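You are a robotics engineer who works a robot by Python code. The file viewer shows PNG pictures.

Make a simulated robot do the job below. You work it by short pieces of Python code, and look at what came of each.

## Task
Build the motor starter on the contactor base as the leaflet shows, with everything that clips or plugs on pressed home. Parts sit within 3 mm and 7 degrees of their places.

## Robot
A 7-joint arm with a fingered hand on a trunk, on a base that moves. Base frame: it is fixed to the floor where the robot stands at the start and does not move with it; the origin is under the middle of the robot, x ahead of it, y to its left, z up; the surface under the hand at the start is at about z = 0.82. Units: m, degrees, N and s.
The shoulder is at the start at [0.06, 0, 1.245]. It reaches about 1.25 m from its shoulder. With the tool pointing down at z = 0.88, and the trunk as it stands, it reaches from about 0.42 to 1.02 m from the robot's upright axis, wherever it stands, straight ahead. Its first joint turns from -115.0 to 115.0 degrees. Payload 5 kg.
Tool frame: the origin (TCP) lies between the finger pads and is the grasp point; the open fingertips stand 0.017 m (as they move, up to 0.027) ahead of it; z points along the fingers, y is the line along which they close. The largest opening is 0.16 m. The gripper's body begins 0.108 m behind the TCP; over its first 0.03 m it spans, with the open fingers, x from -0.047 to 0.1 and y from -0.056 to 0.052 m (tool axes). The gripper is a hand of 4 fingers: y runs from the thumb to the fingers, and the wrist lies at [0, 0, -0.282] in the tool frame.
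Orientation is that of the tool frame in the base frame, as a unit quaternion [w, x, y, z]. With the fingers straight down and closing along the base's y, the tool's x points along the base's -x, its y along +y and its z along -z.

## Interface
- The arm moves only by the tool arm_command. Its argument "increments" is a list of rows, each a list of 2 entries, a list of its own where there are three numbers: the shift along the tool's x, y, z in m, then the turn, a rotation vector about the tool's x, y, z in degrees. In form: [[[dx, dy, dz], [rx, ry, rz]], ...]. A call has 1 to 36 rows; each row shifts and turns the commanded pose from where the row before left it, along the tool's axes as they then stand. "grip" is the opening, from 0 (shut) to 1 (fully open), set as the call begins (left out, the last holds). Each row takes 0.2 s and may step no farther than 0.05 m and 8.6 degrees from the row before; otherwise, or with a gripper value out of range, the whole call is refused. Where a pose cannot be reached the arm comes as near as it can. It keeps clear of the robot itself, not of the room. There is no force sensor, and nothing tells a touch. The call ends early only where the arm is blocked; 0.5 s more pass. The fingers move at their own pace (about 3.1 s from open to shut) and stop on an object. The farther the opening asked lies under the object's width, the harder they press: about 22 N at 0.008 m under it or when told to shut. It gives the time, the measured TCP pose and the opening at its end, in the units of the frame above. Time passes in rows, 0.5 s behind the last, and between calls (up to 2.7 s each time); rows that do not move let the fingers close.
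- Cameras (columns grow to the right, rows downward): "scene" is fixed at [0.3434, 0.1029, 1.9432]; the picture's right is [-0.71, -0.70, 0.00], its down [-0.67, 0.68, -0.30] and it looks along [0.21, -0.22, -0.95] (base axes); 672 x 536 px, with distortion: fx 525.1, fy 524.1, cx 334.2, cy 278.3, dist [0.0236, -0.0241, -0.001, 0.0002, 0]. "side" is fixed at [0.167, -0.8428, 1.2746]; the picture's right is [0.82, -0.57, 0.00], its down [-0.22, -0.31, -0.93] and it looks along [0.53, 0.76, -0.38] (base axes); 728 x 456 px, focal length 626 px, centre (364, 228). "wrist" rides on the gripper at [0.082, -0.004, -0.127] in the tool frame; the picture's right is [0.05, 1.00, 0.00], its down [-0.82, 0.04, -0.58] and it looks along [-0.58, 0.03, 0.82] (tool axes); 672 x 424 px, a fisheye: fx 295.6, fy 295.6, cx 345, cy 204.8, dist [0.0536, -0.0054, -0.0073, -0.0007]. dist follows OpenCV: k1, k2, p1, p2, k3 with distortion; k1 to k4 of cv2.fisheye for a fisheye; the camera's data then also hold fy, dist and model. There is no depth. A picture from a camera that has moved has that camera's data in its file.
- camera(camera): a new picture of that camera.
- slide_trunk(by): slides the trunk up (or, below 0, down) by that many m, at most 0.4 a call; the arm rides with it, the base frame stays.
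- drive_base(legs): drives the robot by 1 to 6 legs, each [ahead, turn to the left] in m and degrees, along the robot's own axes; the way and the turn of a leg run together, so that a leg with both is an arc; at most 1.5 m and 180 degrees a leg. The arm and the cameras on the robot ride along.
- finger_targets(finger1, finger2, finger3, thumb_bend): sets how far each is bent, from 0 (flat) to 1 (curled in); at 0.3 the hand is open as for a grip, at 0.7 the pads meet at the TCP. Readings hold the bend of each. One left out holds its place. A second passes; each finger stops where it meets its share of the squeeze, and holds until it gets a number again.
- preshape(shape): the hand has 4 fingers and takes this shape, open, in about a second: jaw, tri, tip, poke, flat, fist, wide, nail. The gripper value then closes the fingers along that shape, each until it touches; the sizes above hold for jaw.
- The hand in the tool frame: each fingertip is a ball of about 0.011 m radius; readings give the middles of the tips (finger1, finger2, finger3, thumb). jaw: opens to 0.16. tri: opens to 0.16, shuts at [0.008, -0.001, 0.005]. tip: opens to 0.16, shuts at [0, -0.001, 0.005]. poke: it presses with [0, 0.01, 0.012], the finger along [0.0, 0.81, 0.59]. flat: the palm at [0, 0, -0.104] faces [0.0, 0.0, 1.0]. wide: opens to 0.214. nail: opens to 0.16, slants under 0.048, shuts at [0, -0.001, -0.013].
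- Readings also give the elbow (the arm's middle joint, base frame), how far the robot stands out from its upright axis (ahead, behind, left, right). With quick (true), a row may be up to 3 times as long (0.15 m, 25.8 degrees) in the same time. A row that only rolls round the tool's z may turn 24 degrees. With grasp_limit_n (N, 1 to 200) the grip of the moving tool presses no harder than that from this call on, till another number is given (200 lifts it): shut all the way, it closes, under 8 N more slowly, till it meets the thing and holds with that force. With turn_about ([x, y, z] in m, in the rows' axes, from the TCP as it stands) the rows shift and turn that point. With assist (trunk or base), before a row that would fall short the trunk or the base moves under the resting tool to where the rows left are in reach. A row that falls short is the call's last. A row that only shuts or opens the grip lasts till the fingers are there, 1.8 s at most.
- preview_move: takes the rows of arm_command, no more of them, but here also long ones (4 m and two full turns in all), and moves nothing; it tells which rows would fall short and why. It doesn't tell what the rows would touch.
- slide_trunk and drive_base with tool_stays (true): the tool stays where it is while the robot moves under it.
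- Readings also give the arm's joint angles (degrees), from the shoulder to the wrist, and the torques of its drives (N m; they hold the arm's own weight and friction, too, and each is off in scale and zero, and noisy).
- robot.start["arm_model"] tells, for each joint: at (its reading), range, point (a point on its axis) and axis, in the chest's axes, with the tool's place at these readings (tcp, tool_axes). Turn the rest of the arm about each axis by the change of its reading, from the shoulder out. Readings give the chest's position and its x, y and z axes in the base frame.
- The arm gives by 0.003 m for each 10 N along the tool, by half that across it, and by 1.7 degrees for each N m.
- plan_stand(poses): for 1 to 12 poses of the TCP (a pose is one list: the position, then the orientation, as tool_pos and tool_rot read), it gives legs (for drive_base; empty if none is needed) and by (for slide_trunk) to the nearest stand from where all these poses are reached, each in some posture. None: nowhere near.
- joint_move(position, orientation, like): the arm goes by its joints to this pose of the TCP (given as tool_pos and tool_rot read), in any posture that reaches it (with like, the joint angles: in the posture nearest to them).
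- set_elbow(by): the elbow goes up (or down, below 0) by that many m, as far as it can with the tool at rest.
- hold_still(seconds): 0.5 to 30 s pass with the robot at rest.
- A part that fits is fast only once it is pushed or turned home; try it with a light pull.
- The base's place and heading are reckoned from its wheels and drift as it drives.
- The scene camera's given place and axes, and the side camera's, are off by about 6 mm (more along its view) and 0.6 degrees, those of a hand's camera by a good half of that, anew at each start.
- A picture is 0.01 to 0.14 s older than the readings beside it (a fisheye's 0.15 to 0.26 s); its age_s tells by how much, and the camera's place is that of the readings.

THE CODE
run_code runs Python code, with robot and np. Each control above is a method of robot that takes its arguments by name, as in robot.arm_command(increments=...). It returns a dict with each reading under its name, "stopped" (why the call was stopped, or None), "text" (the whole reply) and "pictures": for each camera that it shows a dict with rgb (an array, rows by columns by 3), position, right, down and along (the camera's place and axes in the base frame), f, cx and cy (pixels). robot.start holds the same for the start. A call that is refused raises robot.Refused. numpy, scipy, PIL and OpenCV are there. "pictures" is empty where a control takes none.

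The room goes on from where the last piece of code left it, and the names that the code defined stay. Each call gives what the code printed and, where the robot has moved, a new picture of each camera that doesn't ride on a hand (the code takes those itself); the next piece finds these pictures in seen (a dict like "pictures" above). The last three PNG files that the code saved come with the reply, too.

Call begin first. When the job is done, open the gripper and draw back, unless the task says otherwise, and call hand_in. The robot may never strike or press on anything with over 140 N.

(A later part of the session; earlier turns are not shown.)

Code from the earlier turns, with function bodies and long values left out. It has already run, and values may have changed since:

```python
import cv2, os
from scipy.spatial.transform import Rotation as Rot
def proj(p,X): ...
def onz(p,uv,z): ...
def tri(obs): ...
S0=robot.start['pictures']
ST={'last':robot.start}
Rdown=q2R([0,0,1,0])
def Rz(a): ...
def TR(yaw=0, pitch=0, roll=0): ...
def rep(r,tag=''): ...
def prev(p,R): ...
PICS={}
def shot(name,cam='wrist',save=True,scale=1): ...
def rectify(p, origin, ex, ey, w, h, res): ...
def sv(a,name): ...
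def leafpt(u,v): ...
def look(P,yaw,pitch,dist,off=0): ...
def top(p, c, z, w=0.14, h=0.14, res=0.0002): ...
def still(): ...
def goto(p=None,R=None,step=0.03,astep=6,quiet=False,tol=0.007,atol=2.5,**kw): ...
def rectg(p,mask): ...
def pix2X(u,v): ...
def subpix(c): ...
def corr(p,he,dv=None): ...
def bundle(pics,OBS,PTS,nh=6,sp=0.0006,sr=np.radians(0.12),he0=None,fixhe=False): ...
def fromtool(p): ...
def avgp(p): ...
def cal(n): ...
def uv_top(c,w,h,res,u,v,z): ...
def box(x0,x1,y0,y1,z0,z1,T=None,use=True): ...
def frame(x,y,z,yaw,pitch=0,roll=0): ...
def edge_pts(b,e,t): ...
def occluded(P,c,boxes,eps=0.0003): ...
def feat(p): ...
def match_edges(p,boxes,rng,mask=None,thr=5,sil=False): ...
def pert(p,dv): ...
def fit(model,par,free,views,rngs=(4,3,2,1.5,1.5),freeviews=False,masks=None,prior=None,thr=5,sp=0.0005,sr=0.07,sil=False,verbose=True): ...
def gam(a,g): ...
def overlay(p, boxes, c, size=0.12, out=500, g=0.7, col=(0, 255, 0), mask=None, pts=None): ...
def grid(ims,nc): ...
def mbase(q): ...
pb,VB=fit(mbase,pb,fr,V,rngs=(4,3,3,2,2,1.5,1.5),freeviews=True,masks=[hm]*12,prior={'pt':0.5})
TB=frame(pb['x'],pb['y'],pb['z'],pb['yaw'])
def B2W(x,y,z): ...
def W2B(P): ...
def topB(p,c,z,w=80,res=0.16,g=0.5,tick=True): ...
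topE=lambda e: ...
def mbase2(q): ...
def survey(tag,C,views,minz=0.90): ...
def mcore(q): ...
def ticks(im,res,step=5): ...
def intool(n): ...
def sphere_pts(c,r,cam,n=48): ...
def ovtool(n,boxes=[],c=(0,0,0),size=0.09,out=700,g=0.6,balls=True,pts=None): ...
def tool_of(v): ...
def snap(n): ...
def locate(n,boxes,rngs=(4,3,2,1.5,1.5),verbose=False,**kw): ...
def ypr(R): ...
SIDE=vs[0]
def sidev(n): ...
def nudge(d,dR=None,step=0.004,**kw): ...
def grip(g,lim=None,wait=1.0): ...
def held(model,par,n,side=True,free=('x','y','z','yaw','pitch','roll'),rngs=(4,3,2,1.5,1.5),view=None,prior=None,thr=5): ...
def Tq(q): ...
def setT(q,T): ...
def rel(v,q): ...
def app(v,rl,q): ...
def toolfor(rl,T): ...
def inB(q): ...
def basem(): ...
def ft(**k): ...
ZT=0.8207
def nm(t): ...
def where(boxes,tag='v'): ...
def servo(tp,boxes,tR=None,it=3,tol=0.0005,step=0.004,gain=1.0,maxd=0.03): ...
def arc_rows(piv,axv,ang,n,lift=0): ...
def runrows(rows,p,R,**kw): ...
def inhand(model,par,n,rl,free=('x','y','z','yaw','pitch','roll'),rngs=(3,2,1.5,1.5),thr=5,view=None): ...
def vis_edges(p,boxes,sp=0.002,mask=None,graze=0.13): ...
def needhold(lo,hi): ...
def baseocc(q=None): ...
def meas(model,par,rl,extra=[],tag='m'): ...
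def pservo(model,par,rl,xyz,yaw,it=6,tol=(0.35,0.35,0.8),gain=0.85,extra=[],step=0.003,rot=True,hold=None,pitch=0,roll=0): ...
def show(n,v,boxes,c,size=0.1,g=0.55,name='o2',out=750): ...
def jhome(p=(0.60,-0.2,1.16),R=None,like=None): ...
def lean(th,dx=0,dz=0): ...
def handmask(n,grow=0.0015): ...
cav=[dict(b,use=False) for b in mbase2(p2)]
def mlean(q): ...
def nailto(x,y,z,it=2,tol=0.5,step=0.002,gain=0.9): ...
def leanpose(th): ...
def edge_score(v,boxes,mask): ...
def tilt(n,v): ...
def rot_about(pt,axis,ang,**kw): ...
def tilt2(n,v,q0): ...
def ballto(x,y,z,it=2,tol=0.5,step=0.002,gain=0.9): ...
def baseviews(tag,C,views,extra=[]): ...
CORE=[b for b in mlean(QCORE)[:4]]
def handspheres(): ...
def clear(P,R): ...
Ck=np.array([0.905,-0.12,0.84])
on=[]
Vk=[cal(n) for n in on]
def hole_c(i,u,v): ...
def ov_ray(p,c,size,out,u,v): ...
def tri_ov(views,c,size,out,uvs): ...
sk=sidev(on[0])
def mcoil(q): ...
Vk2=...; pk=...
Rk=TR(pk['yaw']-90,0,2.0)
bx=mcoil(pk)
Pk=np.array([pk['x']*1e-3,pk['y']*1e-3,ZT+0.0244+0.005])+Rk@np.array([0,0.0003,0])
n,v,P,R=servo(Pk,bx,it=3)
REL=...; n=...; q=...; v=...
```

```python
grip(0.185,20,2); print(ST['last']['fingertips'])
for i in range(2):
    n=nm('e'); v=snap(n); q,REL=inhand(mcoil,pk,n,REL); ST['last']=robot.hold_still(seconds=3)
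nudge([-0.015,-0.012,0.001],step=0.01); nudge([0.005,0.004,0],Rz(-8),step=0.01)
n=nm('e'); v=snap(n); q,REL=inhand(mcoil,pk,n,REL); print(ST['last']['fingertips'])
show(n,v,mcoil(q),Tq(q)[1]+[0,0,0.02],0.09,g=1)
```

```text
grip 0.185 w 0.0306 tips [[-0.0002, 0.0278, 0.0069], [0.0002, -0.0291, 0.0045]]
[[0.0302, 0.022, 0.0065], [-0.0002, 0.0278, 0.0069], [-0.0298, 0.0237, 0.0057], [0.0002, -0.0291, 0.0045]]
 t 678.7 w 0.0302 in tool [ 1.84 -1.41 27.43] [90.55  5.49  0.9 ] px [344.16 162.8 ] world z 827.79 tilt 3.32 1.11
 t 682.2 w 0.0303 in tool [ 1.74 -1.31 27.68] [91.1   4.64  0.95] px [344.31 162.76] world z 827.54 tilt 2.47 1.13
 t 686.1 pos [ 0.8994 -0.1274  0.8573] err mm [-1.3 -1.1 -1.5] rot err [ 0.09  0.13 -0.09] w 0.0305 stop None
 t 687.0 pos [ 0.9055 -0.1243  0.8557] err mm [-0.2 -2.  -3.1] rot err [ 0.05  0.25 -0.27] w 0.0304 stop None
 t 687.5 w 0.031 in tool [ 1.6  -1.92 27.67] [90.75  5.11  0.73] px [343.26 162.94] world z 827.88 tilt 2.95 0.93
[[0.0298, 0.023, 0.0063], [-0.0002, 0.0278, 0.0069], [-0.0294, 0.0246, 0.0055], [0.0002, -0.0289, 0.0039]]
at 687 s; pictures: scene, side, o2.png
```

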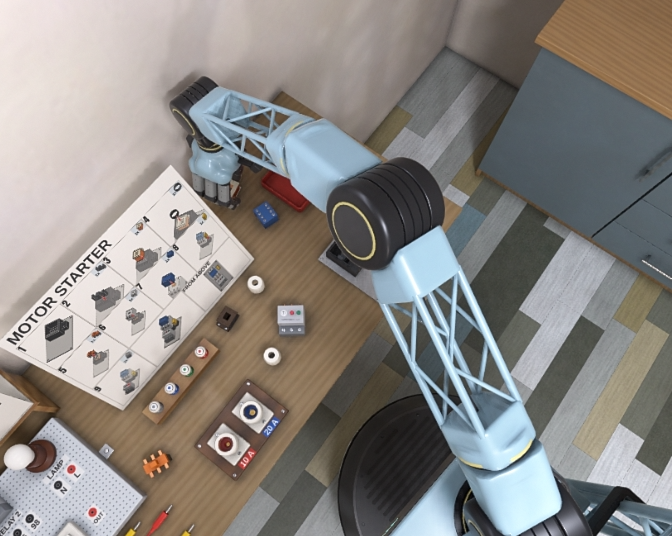

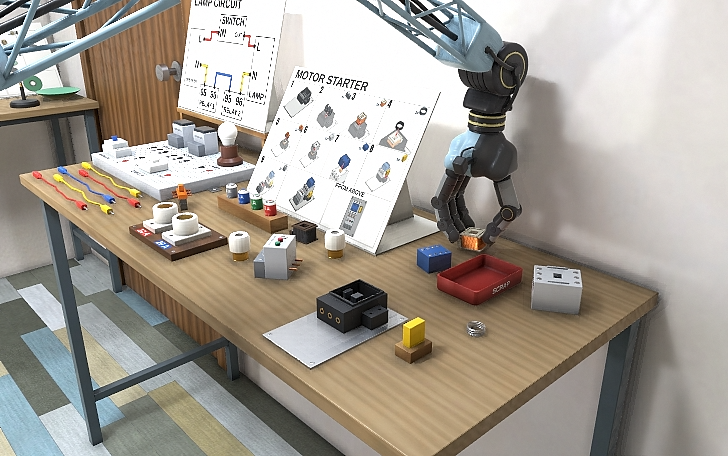

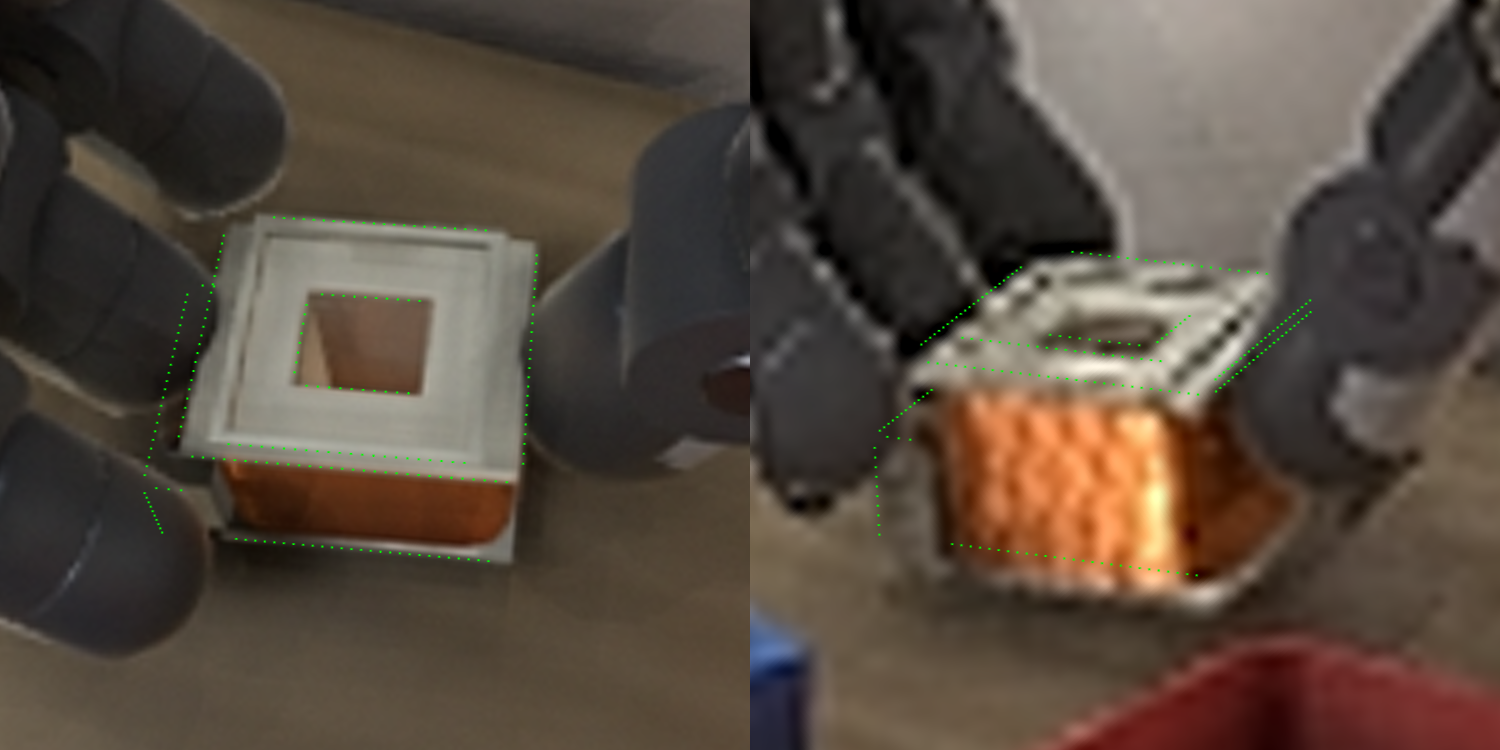

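```python
def needtips(lo):
    T=np.array(ST['last']['fingertips']); g=T[1,1]-T[3,1]-0.023; assert g>lo,('gap',g); return g
nudge([-0.01,-0.01,0.05],step=0.008); needtips(0.032)
goto([0.80,-0.24,0.91],step=0.015); needtips(0.032)
goto([0.68,-0.37,0.91],TR(-30,0,3.5),step=0.015,astep=4); needtips(0.032)
goto([0.54,-0.395,0.908],TR(-82.4,0,4.5),step=0.015,astep=4); needtips(0.032)
goto([0.54,-0.395,0.862],step=0.008)
n=nm('e'); v=snap(n); q=app(v,(REL[0],np.array([0,-1.9,29.7])*1e-3),pk)
q=held(mcoil,q,n,side=True,prior=dict(pitch=3,roll=3),rngs=(3,2,1.5,1)); REL=rel(v,q); print(REL[1]*1000)
show(n,v,mcoil(q),Tq(q)[1]+[0,0,0.02],0.09,g=1)
```

```text
t 689.4 pos [ 0.8947 -0.135   0.9063] err mm [-1.  -2.7 -2.5] rot err [ 0.07  0.14 -0.16] w 0.0302 stop None
 t 691.9 pos [ 0.7972 -0.2437  0.9072] err mm [-2.8 -3.7 -2.8] rot err [ 0.07  0.14 -0.16] w 0.0308 stop None
 t 695.0 pos [ 0.6775 -0.371   0.908 ] err mm [-2.5 -1.  -2. ] rot err [ 0.17 -0.05 -0.16] w 0.0309 stop None
 t 698.2 pos [ 0.5413 -0.3942  0.9079] err mm [ 1.3  0.8 -0.1] rot err [ 0.11 -0.12  0.03] w 0.0309 stop None
 t 699.9 pos [ 0.5385 -0.396   0.8604] err mm [-1.5 -1.  -1.6] rot err [ 0.19 -0.04  0.12] w 0.0309 stop None
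n 161 med|r| 0.21 x=538.73(0.19) y=-396.39(0.15) z=832.02(0.10) yaw=7.76(0.34) pitch=2.44(0.41) roll=-2.48(0.31)
[-0.6184 -2.5154 28.4658]
at 700 s; pictures: scene, side, o2.png
```

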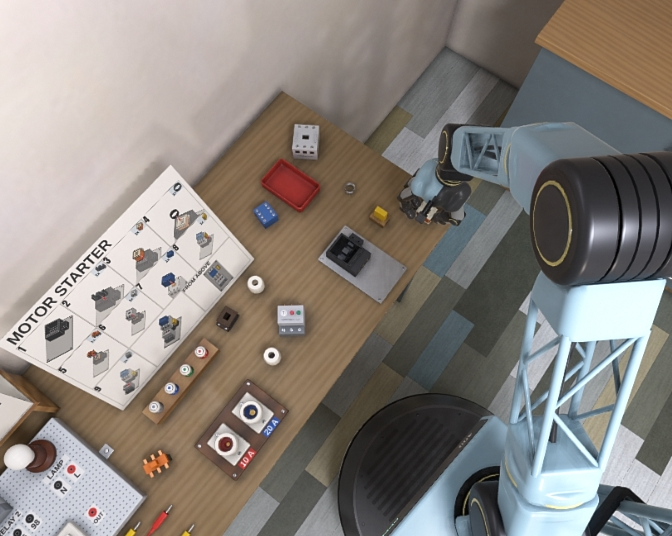

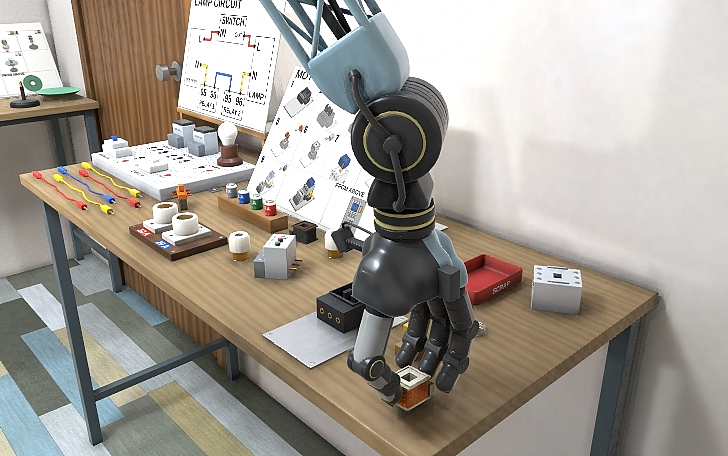

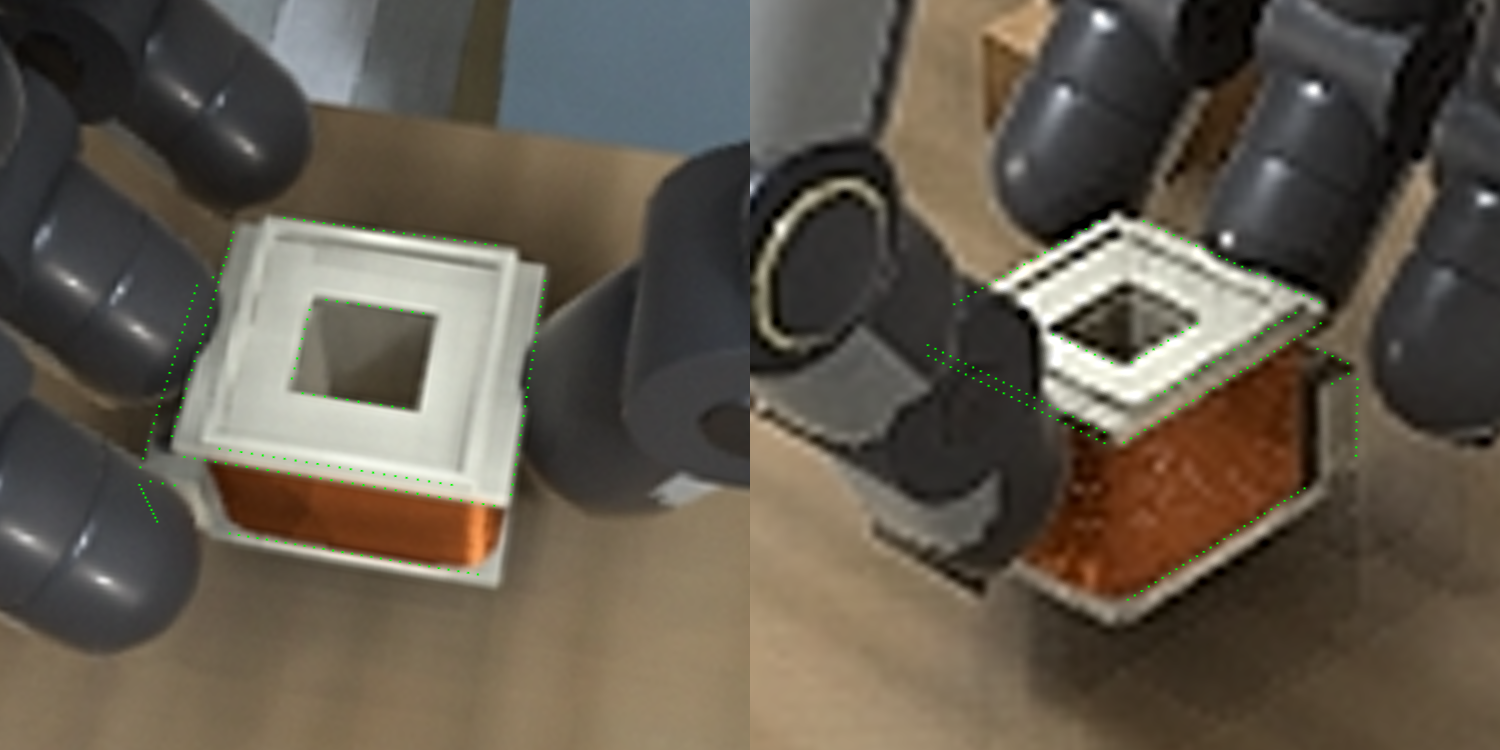

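```python
nudge([0,0,-0.0105],step=0.003); grip(0.31,None,1); nudge([0,0,0.05],step=0.01); grip(0.8,None,1)
Ck=np.array([0.5387,-0.3964,0.835])
on=survey('coilS',Ck,[(-82,-30,0.2),(-82,5,0.2),(-127,5,0.2),(-172,0,0.2),(-100,-15,0.2),(-37,5,0.2),(8,5,0.2),(8,-30,0.2)],minz=0.885)
Vk=[cal(n) for n in on]
pk.update(x=538.7,y=-396.4,yaw=7.8,z=820.7,pitch=0,roll=0)
pk,Vk2=fit(mcoil,pk,['x','y','yaw','a','b','h','t1','tx','ty','tz1','hx','hy','rz','wr'],Vk,rngs=(2,1.5,1.5,1,1),freeviews=True,masks=[handmask(n) for n in on],prior=dict(wr=.5,t1=.3,rz=0.7,h=1))
sv(grid([overlay(v,mcoil(pk),Ck,0.065,400,g=1.2,col=(0,160,0)) for v in Vk2],4),'o')
```

```text
t 701.5 pos [ 0.5382 -0.3957  0.8514] err mm [-1.8 -0.7 -0.1] rot err [ 0.19 -0.04  0.12] w 0.0307 stop None
grip 0.31 w 0.0487 tips [[-0.0004, 0.0352, 0.0066], [0.0002, -0.0375, 0.0051]]
 t 705.3 pos [ 0.5388 -0.3966  0.8993] err mm [-1.2 -1.6 -2.2] rot err [ 0.11 -0.13  0.12] w 0.0487 stop None
grip 0.8 w 0.127 tips [[0.0007, 0.0739, 0.0059], [-0.0001, -0.0769, 0.0043]]
n 796 med|r| 0.16 x=538.84(0.20) y=-395.19(0.20) yaw=7.84(0.15) a=19.06(0.05) b=15.59(0.06) h=27.39(0.29) t1=1.83(0.15) tx=25.51(0.09) ty=14.90(0.10) tz1=16.27(0.40) hx=7.53(0.09) hy=6.38(0.07) rz=2.06(0.20) wr=1.10(0.17)
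at 726 s; pictures: scene, side, o.png
```

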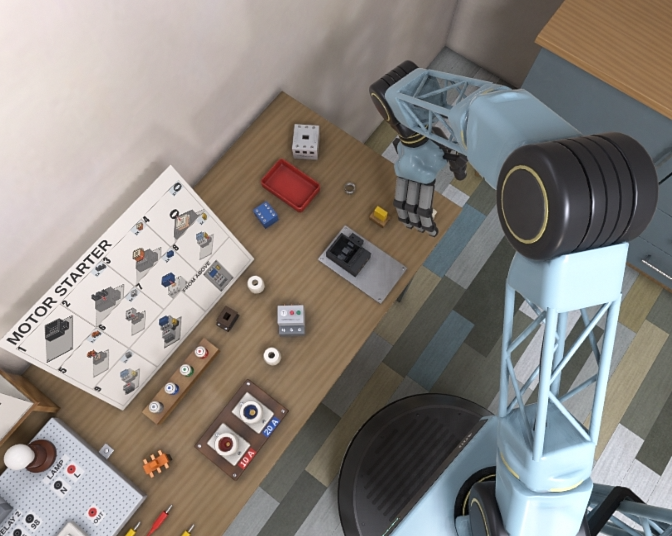

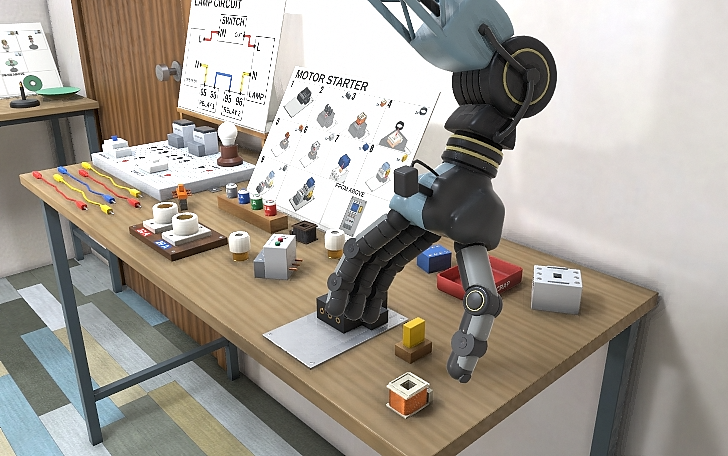

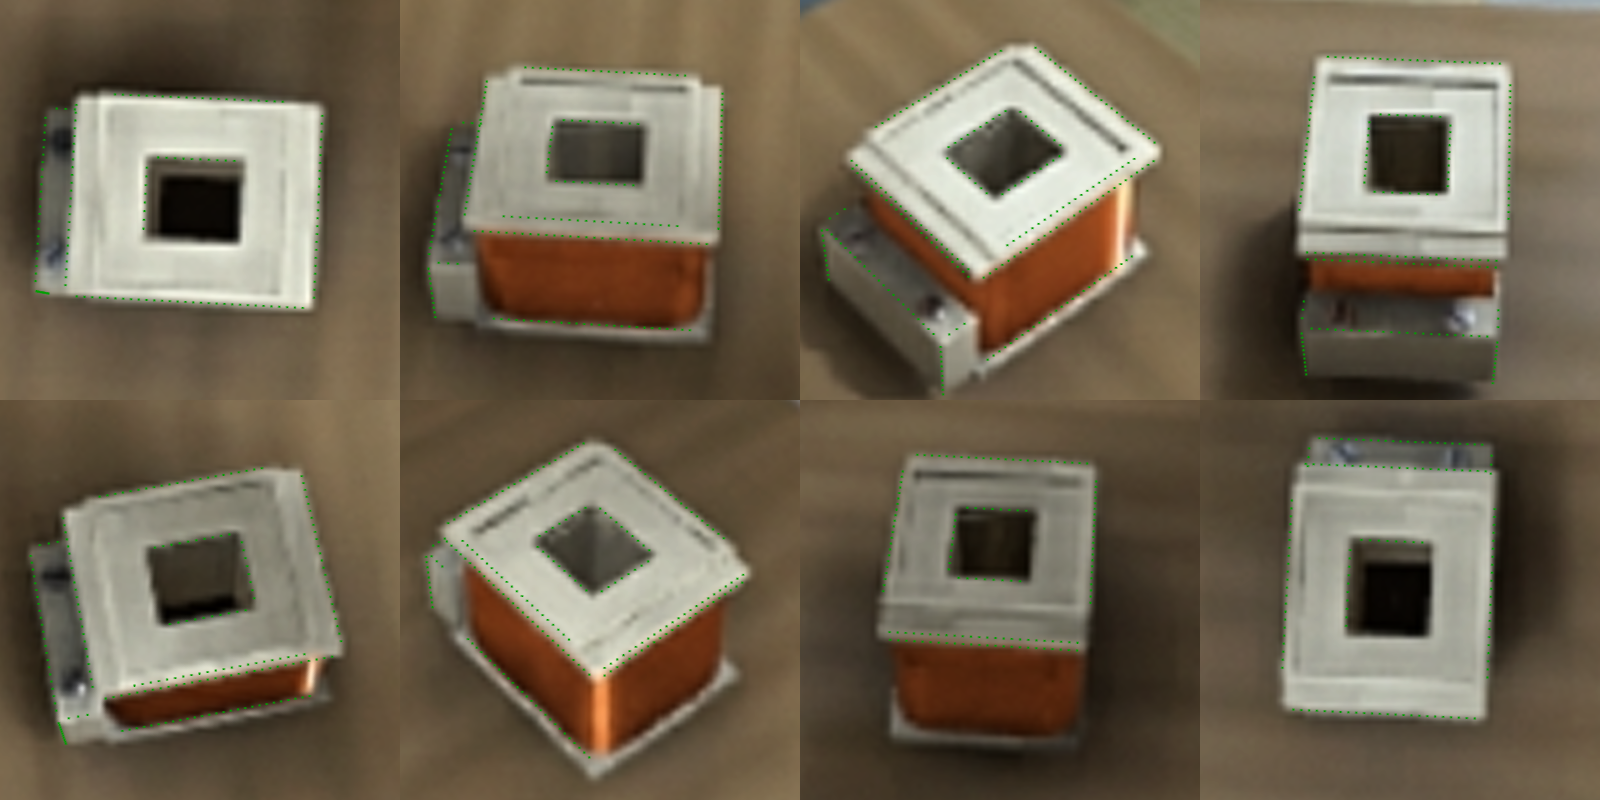

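```python
_mc=mcoil
def mcoil(q):
    T=q.get('T') or Tq(q); a,b,h=q['a'],q['b'],q['h']; B=_mc(q)
    B[2]=box(-a+q['wx'],a-q['wx'],-b+q['wr'],b-q['wr'],q['t0'],h-q['t1'],T,lambda e:(e[0]!=2 and e[2]==0))
    B[0]=box(-a,a,-b,b,0,q['t0'],T,lambda e:(e[0]!=2 and e[2]==0))
    B+=[box(q['fx']-1.7,q['fx'],-b,b,h,h+q['rz'],T,lambda e:(e[0]==1 and e[2]==1 and e[1]==1)),box(-q['fx'],-q['fx']+1.7,-b,b,h,h+q['rz'],T,False)]
    return B
pk.update(wx=1.5,fx=15.3)
pk,_=fit(mcoil,pk,['wx','fx','wr'],Vk2,rngs=(1,1),masks=[handmask(n) for n in on])
goto([0.54,-0.395,0.93],TR(7.8,0)); robot.preshape(shape='tip'); grip(0.255,20,2)
bx=mcoil(pk)+mbase(pb); Rk=TR(pk['yaw'],0,3); Pk=np.array([pk['x']*1e-3,pk['y']*1e-3,ZT+0.0248+0.005])
goto(Pk+[0,0,0.03],Rk,step=0.012)
servo(Pk+[0,0,0.014],bx,it=1,maxd=0.04,step=0.006)
n,v,P,R=servo(Pk,bx,it=3)
REL=rel(v,pk); print(REL[1]*1000); RELK0=REL
grip(0.16,20,2); print(ST['last']['fingertips'])
n=nm('e'); snap(n); q,REL=inhand(mcoil,pk,n,REL)
nudge([0,0,0.005],step=0.002)
for i in range(3):
    n=nm('e'); v=snap(n); q,REL=inhand(mcoil,pk,n,REL); ST['last']=robot.hold_still(seconds=3)
show(n,v,mcoil(q),Tq(q)[1]+[0,0,0.02],0.09,g=1)
```

```text
n 1013 med|r| 0.18 wx=1.21(0.14) fx=15.12(0.08) wr=1.11(0.08)
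 t 728.0 pos [ 0.5387 -0.397   0.9292] err mm [-1.3 -2.  -0.8] rot err [ 0.02 -0.23 -0.12] w 0.1272 stop None
grip 0.255 w 0.0401 tips [[0.0004, 0.0305, 0.0075], [0.0002, -0.033, 0.0036]]
 t 735.3 pos [ 0.5372 -0.3964  0.8788] err mm [-1.6 -1.2 -1.7] rot err [ 0.12 -0.2   0.07] w 0.0401 stop None
 at [ 0.5374 -0.3973  0.8782] ypr [7.72 0.25 3.1 ] d [  1.44   2.07 -13.71] vs reading [ 0.8 -0.7 -0.4]
 at [ 0.5393 -0.3943  0.8643] ypr [7.73 0.34 3.12] d [-0.49 -0.84  0.22] vs reading [-0.2  0.2 -0.1]
 at [ 0.5393 -0.3944  0.8643] ypr [7.73 0.34 3.12] d [ -0.5   -0.82 -13.78] vs reading [-0.2  0.1 -0.1]
 at [ 0.5387 -0.3945  0.8506] ypr [7.71 0.34 3.18] d [ 0.16 -0.72 -0.08] vs reading [-0.2  0.1 -0.1]
 at [ 0.5387 -0.396   0.8506] ypr [7.7  0.38 3.14] d [ 0.15  0.81 -0.06] vs reading [-0.  -0.3 -0.5]
 at [ 0.5395 -0.3954  0.8513] ypr [7.7  0.33 3.13] d [-0.64  0.2  -0.83] vs reading [ 0.3  0.4 -0.4]
[ 0.7863 -1.3888 30.6004]
grip 0.16 w 0.0275 tips [[-0.0008, 0.0229, 0.0056], [-0.0003, -0.0272, 0.0036]]
[[0.0296, 0.0995, 0.0018], [-0.0008, 0.0229, 0.0056], [-0.03, 0.0995, 0.0023], [-0.0003, -0.0272, 0.0036]]
 t 745.2 w 0.0275 in tool [ 0.72 -1.05 30.23] [ 0.62  0.1  -2.19] px [344.64 162.35] world z 821.37 tilt -0.23 0.88
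 t 746.1 pos [ 0.5382 -0.3961  0.8565] err mm [-1.9 -2.2 -1.4] rot err [ 0.12 -0.32  0.18] w 0.0275 stop None
 t 746.6 w 0.0275 in tool [ 1.15 -0.99 30.43] [ 0.3   1.33 -2.03] px [344.78 161.55] world z 826.4 tilt 1.0 1.06
 t 750.1 w 0.0282 in tool [ 1.22 -2.09 30.21] [-0.31  1.2  -4.1 ] px [342.93 161.53] world z 826.52 tilt 0.9 -1.01
 t 753.6 w 0.028 in tool [ 1.34 -1.24 29.72] [-0.47  1.34 -3.89] px [344.38 161.78] world z 827.04 tilt 1.05 -0.8
at 757 s; pictures: scene, side, o2.png
```

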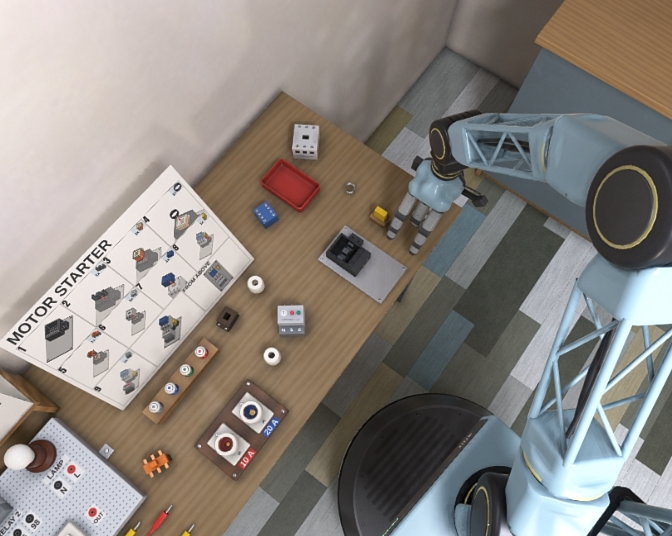

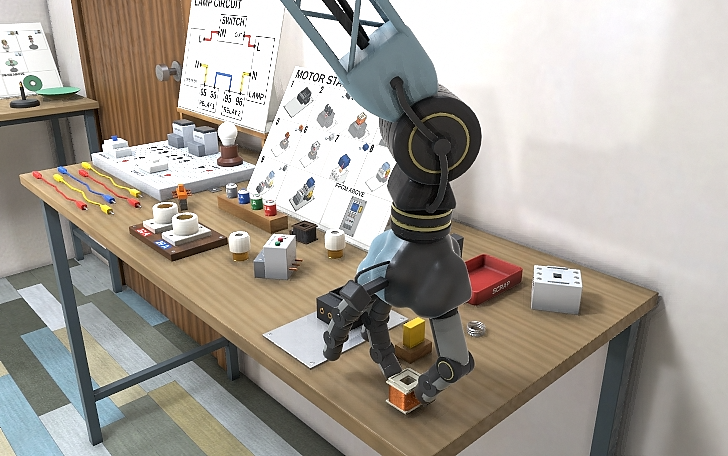

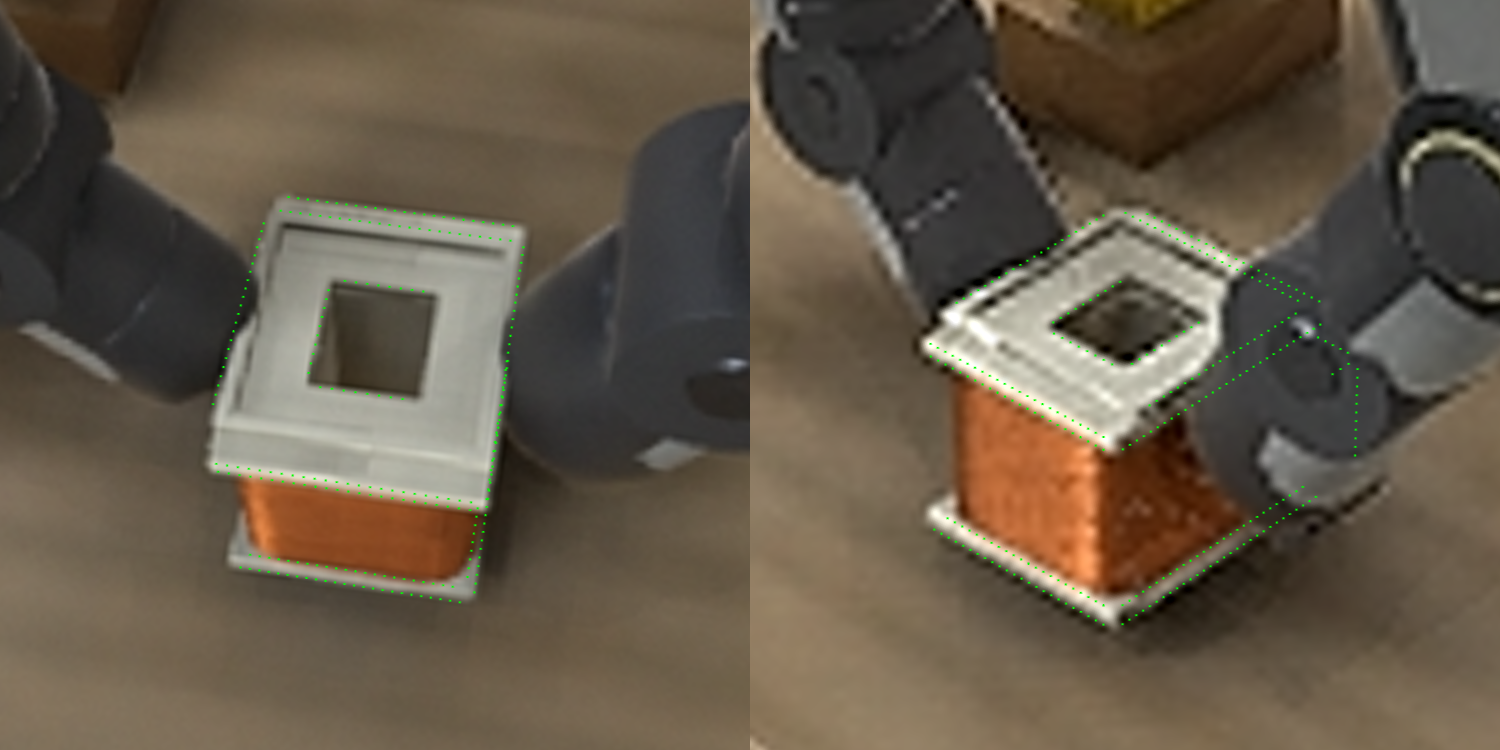

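```python
for i in range(8):
    n=nm('e'); v=snap(n); q,REL=inhand(mcoil,pk,n,REL); print('     ',ST['last']['fingertips']); ST['last']=robot.hold_still(seconds=0.7)
```

```text
t 757.1 w 0.028 in tool [ 1.36 -1.23 29.68] [-0.45  1.36 -3.86] px [344.4 161.8] world z 827.09 tilt 1.06 -0.77
      [[0.0305, 0.095, 0.0041], [0.0, 0.0239, 0.006], [-0.0302, 0.095, 0.0041], [0.0, -0.0257, 0.004]]
 t 758.4 w 0.028 in tool [ 1.37 -1.23 29.68] [-0.46  1.4  -3.88] px [344.4  161.78] world z 827.08 tilt 1.11 -0.79
      [[0.0305, 0.095, 0.0041], [0.0, 0.0239, 0.006], [-0.0302, 0.095, 0.0041], [0.0, -0.0257, 0.004]]
 t 759.6 w 0.028 in tool [ 1.37 -1.24 29.68] [-0.44  1.38 -3.89] px [344.39 161.78] world z 827.09 tilt 1.09 -0.8
      [[0.0305, 0.095, 0.0041], [0.0, 0.0239, 0.006], [-0.0302, 0.095, 0.0041], [0.0, -0.0257, 0.004]]
 t 760.8 w 0.028 in tool [ 1.33 -1.22 29.77] [-0.36  1.38 -3.77] px [344.42 161.77] world z 827.0 tilt 1.09 -0.68
      [[0.0305, 0.095, 0.0041], [0.0, 0.0239, 0.006], [-0.0302, 0.095, 0.0041], [0.0, -0.0257, 0.004]]
 t 762.0 w 0.028 in tool [ 1.36 -1.24 29.72] [-0.46  1.4  -3.86] px [344.39 161.77] world z 827.05 tilt 1.11 -0.77
      [[0.0305, 0.095, 0.0041], [0.0, 0.0239, 0.006], [-0.0302, 0.095, 0.0041], [0.0, -0.0257, 0.004]]
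 t 763.2 w 0.028 in tool [ 1.31 -1.24 29.85] [-0.45  1.38 -3.86] px [344.38 161.75] world z 826.92 tilt 1.09 -0.76
      [[0.0305, 0.095, 0.0041], [0.0, 0.0239, 0.006], [-0.0302, 0.095, 0.0041], [0.0, -0.0257, 0.004]]
 t 764.4 w 0.028 in tool [ 1.37 -1.24 29.73] [-0.5   1.45 -3.89] px [344.38 161.75] world z 827.04 tilt 1.16 -0.79
      [[0.0305, 0.095, 0.0041], [0.0, 0.0239, 0.006], [-0.0302, 0.095, 0.0041], [0.0, -0.0257, 0.004]]
 t 765.6 w 0.028 in tool [ 1.36 -1.22 29.74] [-0.38  1.43 -3.72] px [344.42 161.75] world z 827.02 tilt 1.14 -0.63
      [[0.0305, 0.095, 0.0041], [0.0, 0.0239, 0.006], [-0.0302, 0.095, 0.0041], [0.0, -0.0257, 0.004]]
at 766 s; pictures: scene, side
```

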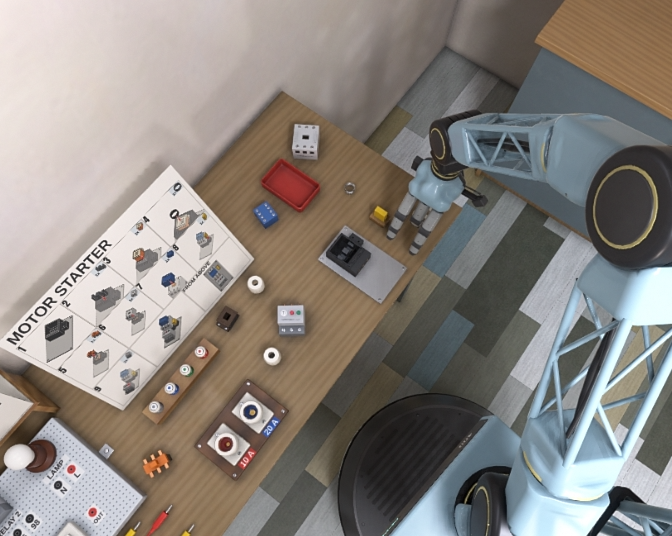

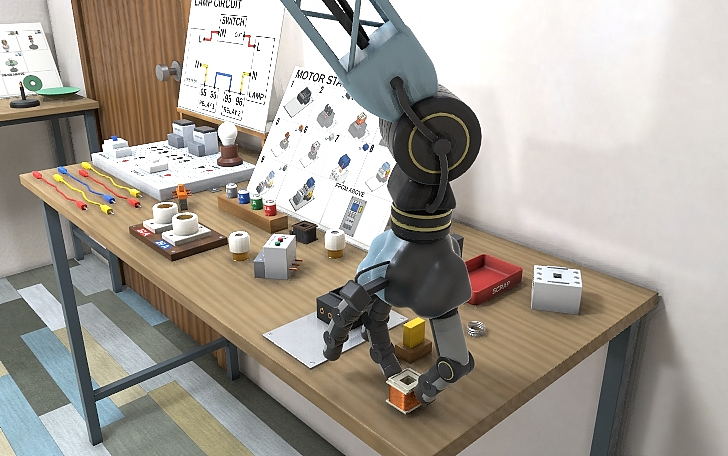

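```python
H=(0.0262,0.031)
nudge([0,0,0.062],step=0.008); needhold(*H)
Tt=(TB[0],B2W(0.3,-0.4,62)); P,R=toolfor(REL,Tt); print(P,ypr(R))
goto(P,R,step=0.012,astep=3); needhold(*H)
goto(P-[0,0,0.018],step=0.005)
def meas2(model,par,rl,side=True,extra=[],prior=None,thr=5,rngs=(2,1.5,1,1)):
    n,v,q=meas(model,par,rl,extra); 
    occ=[dict(b,use=False) for b in mbase(pb)+extra]
    q2,_=fit(lambda q:model(q)+occ,q,['x','y','z','yaw','pitch','roll'],[v]+([sidev(n)] if side else []),rngs=rngs,masks=[handmask(n)]+([sidemask(n,v)] if side else []),prior=prior or dict(pitch=3,roll=3,yaw=3),verbose=False,thr=thr)
    r2=rel(v,q2); print('   fit',*inB(q2),'in tool',(r2[1]*1000).round(2),Rot.from_matrix(Rdown@r2[0]).as_euler('ZYX',degrees=True).round(2)); return n,v,q2,r2
def finger_caps(T):
    C=[]
    for i,t in enumerate(T):
        s=1 if i<3 else -1; r0=0.0105 if i<3 else 0.0125; y=abs(t[1]); x=t[0]
        if i<3 and t[2]<-0.04: j1=np.array([x,-0.003,-0.025]); j2=np.array([x,0.045,-0.037])
        else:
            nail=t[2]<-0.006 and y<0.06
            a=np.radians(np.interp(y,[0.015,0.035,0.075,0.091,0.125],[50,42,13,-8,-45]) if i<3 else np.interp(y,[0.015,0.037,0.093],[38,27,-18]))
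            j1=t+(np.array([0,s*0.025,-0.005]) if nail else 0.026*np.array([0,s*np.sin(a),-np.cos(a)]))
            j2=np.array([x,np.interp(y,[0.015,0.075,0.125],[0.056,0.076,0.082]),np.interp(y,[0.015,0.075,0.125],[-0.048,-0.061,-0.066])]) if i<3 else np.array([x,-np.interp(y,[0.015,0.093],[0.056,0.07]),-0.05])
        C+=[(t,j1,r0+0.001,r0+0.003),(j1,j2,r0+0.003,r0+0.005),(j2,np.array([x,s*0.038,-0.105]),r0+0.005,r0+0.005)]
    return C
def sidemask(n,v,behind=0.012):
    P,R=tool_of(v); m=np.zeros((456,728),np.uint8); c=SIDE['position']; D=np.linalg.norm(P-c)
    for a,b,ra,rb in finger_caps(PICS[n]['tips']):
        for u in np.linspace(0,1,8):
            X=P+R@(a+(b-a)*u)
            if np.linalg.norm(X-c)<D+behind: cv2.fillConvexPoly(m,proj(SIDE,sphere_pts(X,ra+(rb-ra)*u+0.0015,c,20)).round().astype(np.int32),1)
    return m
n,v,q,r2=meas2(mcoil,pk,REL)
n,v,q,r3=meas2(mcoil,pk,REL,side=False)
show(n,v,mcoil(q)+CORE+cav,B2W(0,0,50),0.11,g=0.7)
```

```text
t 768.3 pos [ 0.54   -0.396   0.9169] err mm [-0.1 -2.1 -3. ] rot err [ 0.34 -0.07  0.07] w 0.028 stop None
[ 0.6053 -0.1989  0.9163] [7.851  1.4563 3.7094]
 t 772.4 pos [ 0.6039 -0.2016  0.9147] err mm [-1.4 -2.7 -1.6] rot err [-0.01 -0.06  0.02] w 0.028 stop None
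 t 773.6 pos [ 0.6041 -0.1996  0.8965] err mm [-1.2 -0.7 -1.8] rot err [-0.01 -0.06  0.02] w 0.028 stop None
 part in base frame [-1.24 -0.75 42.16] [0.07 0.07 0.02] w 0.028
   fit [-1.25 -0.71 41.77] [ 0.15  0.58 -0.04] in tool [ 1.38 -1.2  30.13] [-0.33  1.94 -3.77]
 part in base frame [-1.14 -0.71 42.18] [0.06 0.06 0.03] w 0.028
   fit [-1.55 -0.5  42.59] [0.18 0.6  0.54] in tool [ 1.75 -0.99 29.35] [-0.29  1.98 -3.2 ]
at 775 s; pictures: scene, side, o2.png
```

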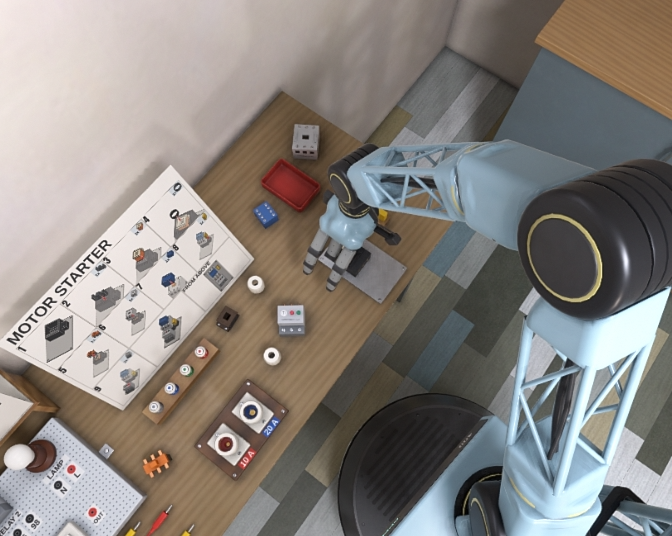

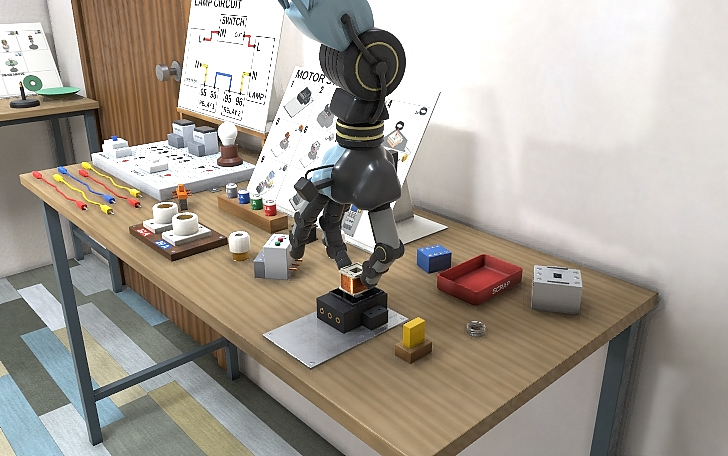

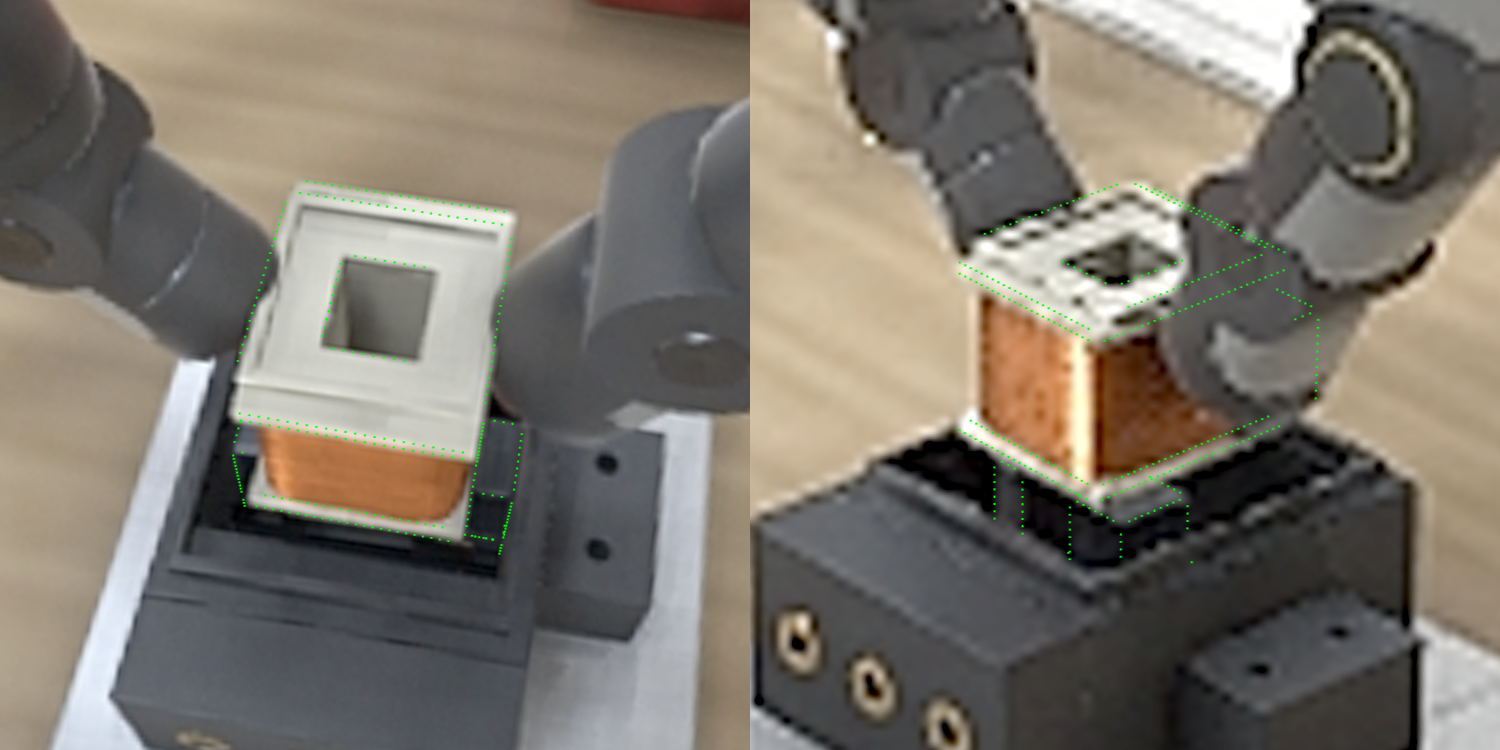

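```python
REL=r2
n,v,q=pservo(mcoil,pk,REL,(0.0,-0.45,39),0,hold=H,it=4,tol=(0.5,0.5,1))
n,v,q=pservo(mcoil,pk,REL,(0.1,-0.45,31.8),0,hold=H,it=6,tol=(0.35,0.25,0.9))
n,v,q,r2=meas2(mcoil,pk,REL)
ims=[overlay(v,mcoil(q)+CORE+cav,B2W(0,0,42),0.09,600,g=0.7)]
nudge([0,0,-0.004],step=0.001,quiet=True)
n,v,q,r2=meas2(mcoil,pk,REL)
ims+=[overlay(v,mcoil(q)+CORE+cav,B2W(0,0,42),0.09,600,g=0.7),overlay(sidev(n),mcoil(q)+CORE+cav,B2W(0,0,42),0.09,600,g=0.7)]
sv(grid(ims,3),'o2')
```

```text
part in base frame [-1.16 -0.66 41.81] [ 0.14  0.57 -0.04] w 0.028
 part in base frame [ 0.15 -1.08 38.93] [0.14 0.18 0.36] w 0.028
 part in base frame [-0.46 -0.3  39.66] [0.17 0.19 0.32] w 0.0274
 part in base frame [ 0.37  0.15 39.39] [0.15 0.18 0.34] w 0.0263
 part in base frame [ 0.35 -0.25 31.03] [0.1  0.16 0.35] w 0.0277
 part in base frame [ 0.43 -0.26 31.12] [0.11 0.16 0.36] w 0.0277
   fit [ 0.4  -0.84 30.85] [-0.33  0.47  0.29] in tool [ 1.42 -1.8  30.36] [-0.79  2.23 -3.86]
 part in base frame [ 0.88 -1.24 28.03] [0.13 0.22 0.36] w 0.0281
   fit [ 0.29 -1.18 27.71] [-0.79  2.16  1.08] in tool [ 1.97 -1.16 30.44] [-1.39  3.81 -3.09]
at 781 s; pictures: scene, side, o2.png
```

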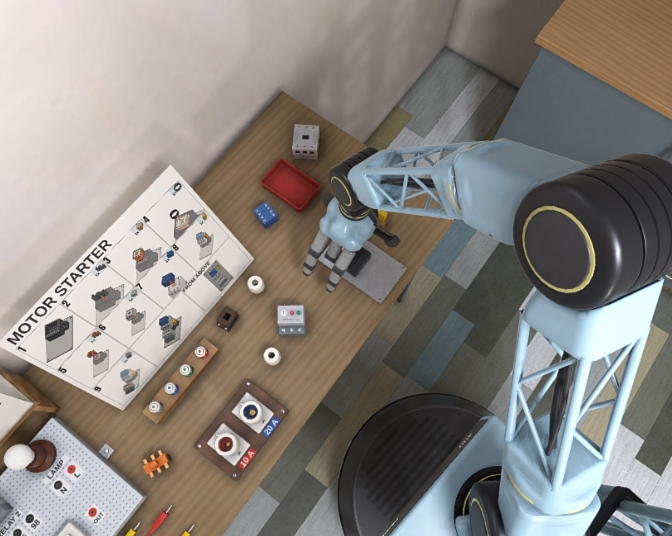

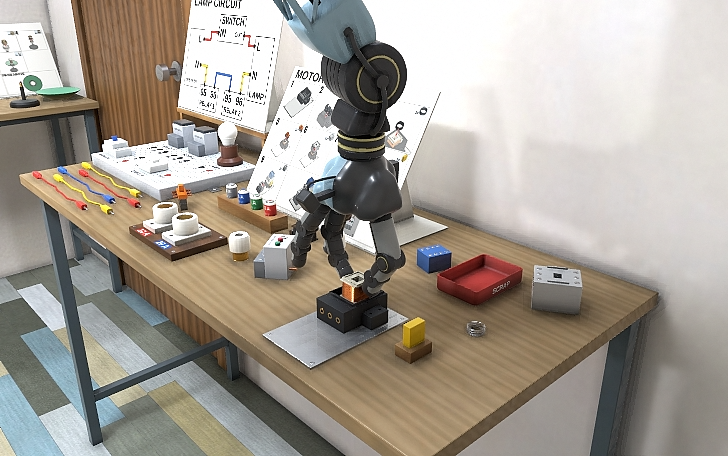

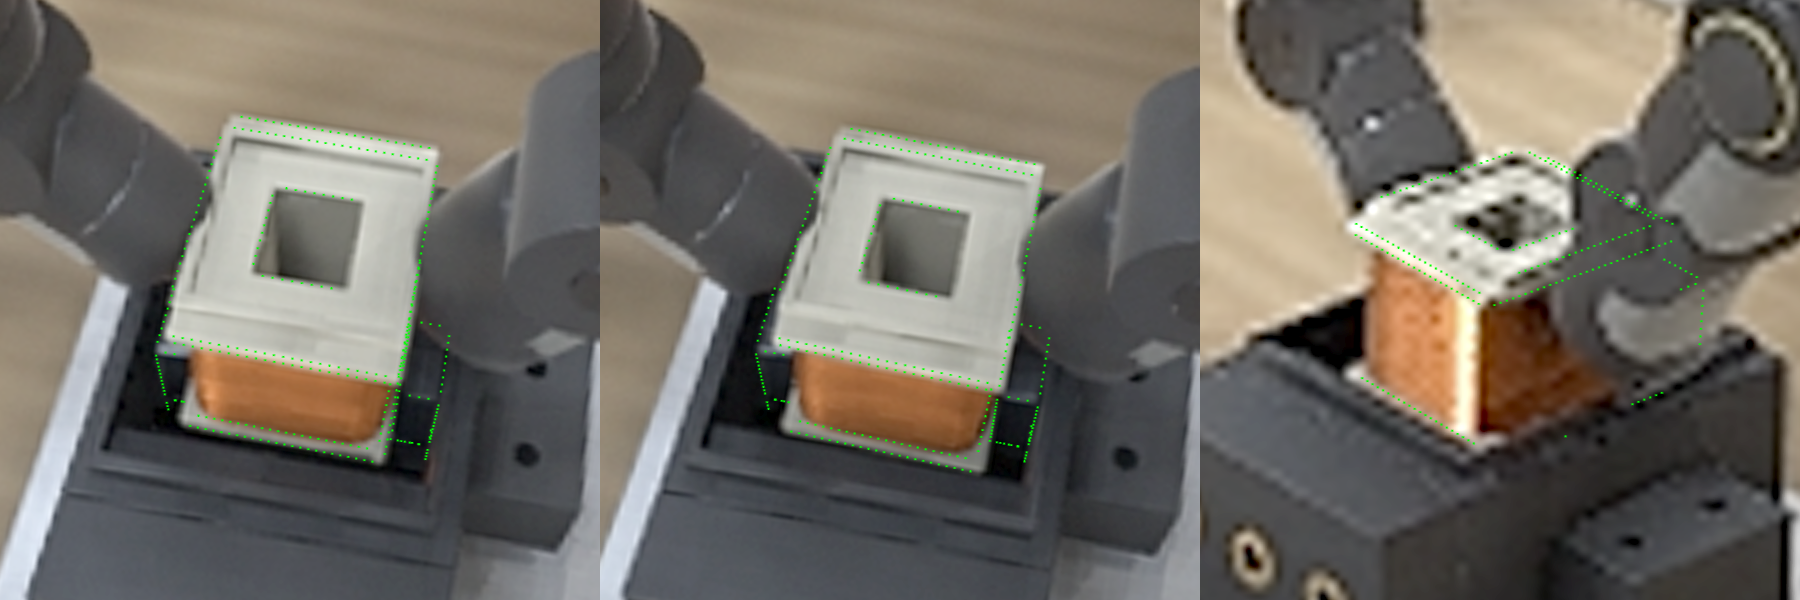

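```python
nudge(TB[0]@np.array([-0.9,0.8,-2.0])*1e-3,step=0.001,quiet=True)
n,v,q,r2=meas2(mcoil,pk,REL); xyz,e=inB(q)
assert xyz[2]<27.5
grip(0.235,None,1.5)
n=nm('k'); snap(n); v=locate(n,mbase(pb))
q=setT(pk,(TB[0],B2W(0.2,-0.45,13))); q,_=fit(lambda q:mcoil(q)+cav,q,['x','y','z','yaw','pitch','roll'],[v,sidev(n)],rngs=(4,3,2,1),masks=[handmask(n),sidemask(n,v)],prior=dict(pitch=3,roll=3,yaw=3)); print(inB(q))
show(n,v,mcoil(q)+cav,B2W(0,0,40),0.1,g=0.7)
```

```text
part in base frame [-0.11 -0.2  26.46] [0.12 0.24 0.34] w 0.0281
   fit [ 0.19 -0.37 26.37] [-0.42 -0.2   0.96] in tool [ 1.08 -1.38 30.22] [-0.84  1.47 -3.17]
grip 0.235 w 0.0369 tips [[0.0004, 0.0289, 0.0057], [-0.0003, -0.031, 0.0042]]
n 148 med|r| 0.24 x=604.64(0.27) y=-198.23(0.13) z=837.67(0.25) yaw=7.95(0.33) pitch=-0.19(0.39) roll=0.08(0.31)
(array([ 0.36, -0.37, 13.18]), array([ 0.38, -0.19,  0.08]))
at 786 s; pictures: scene, side, o2.png
```

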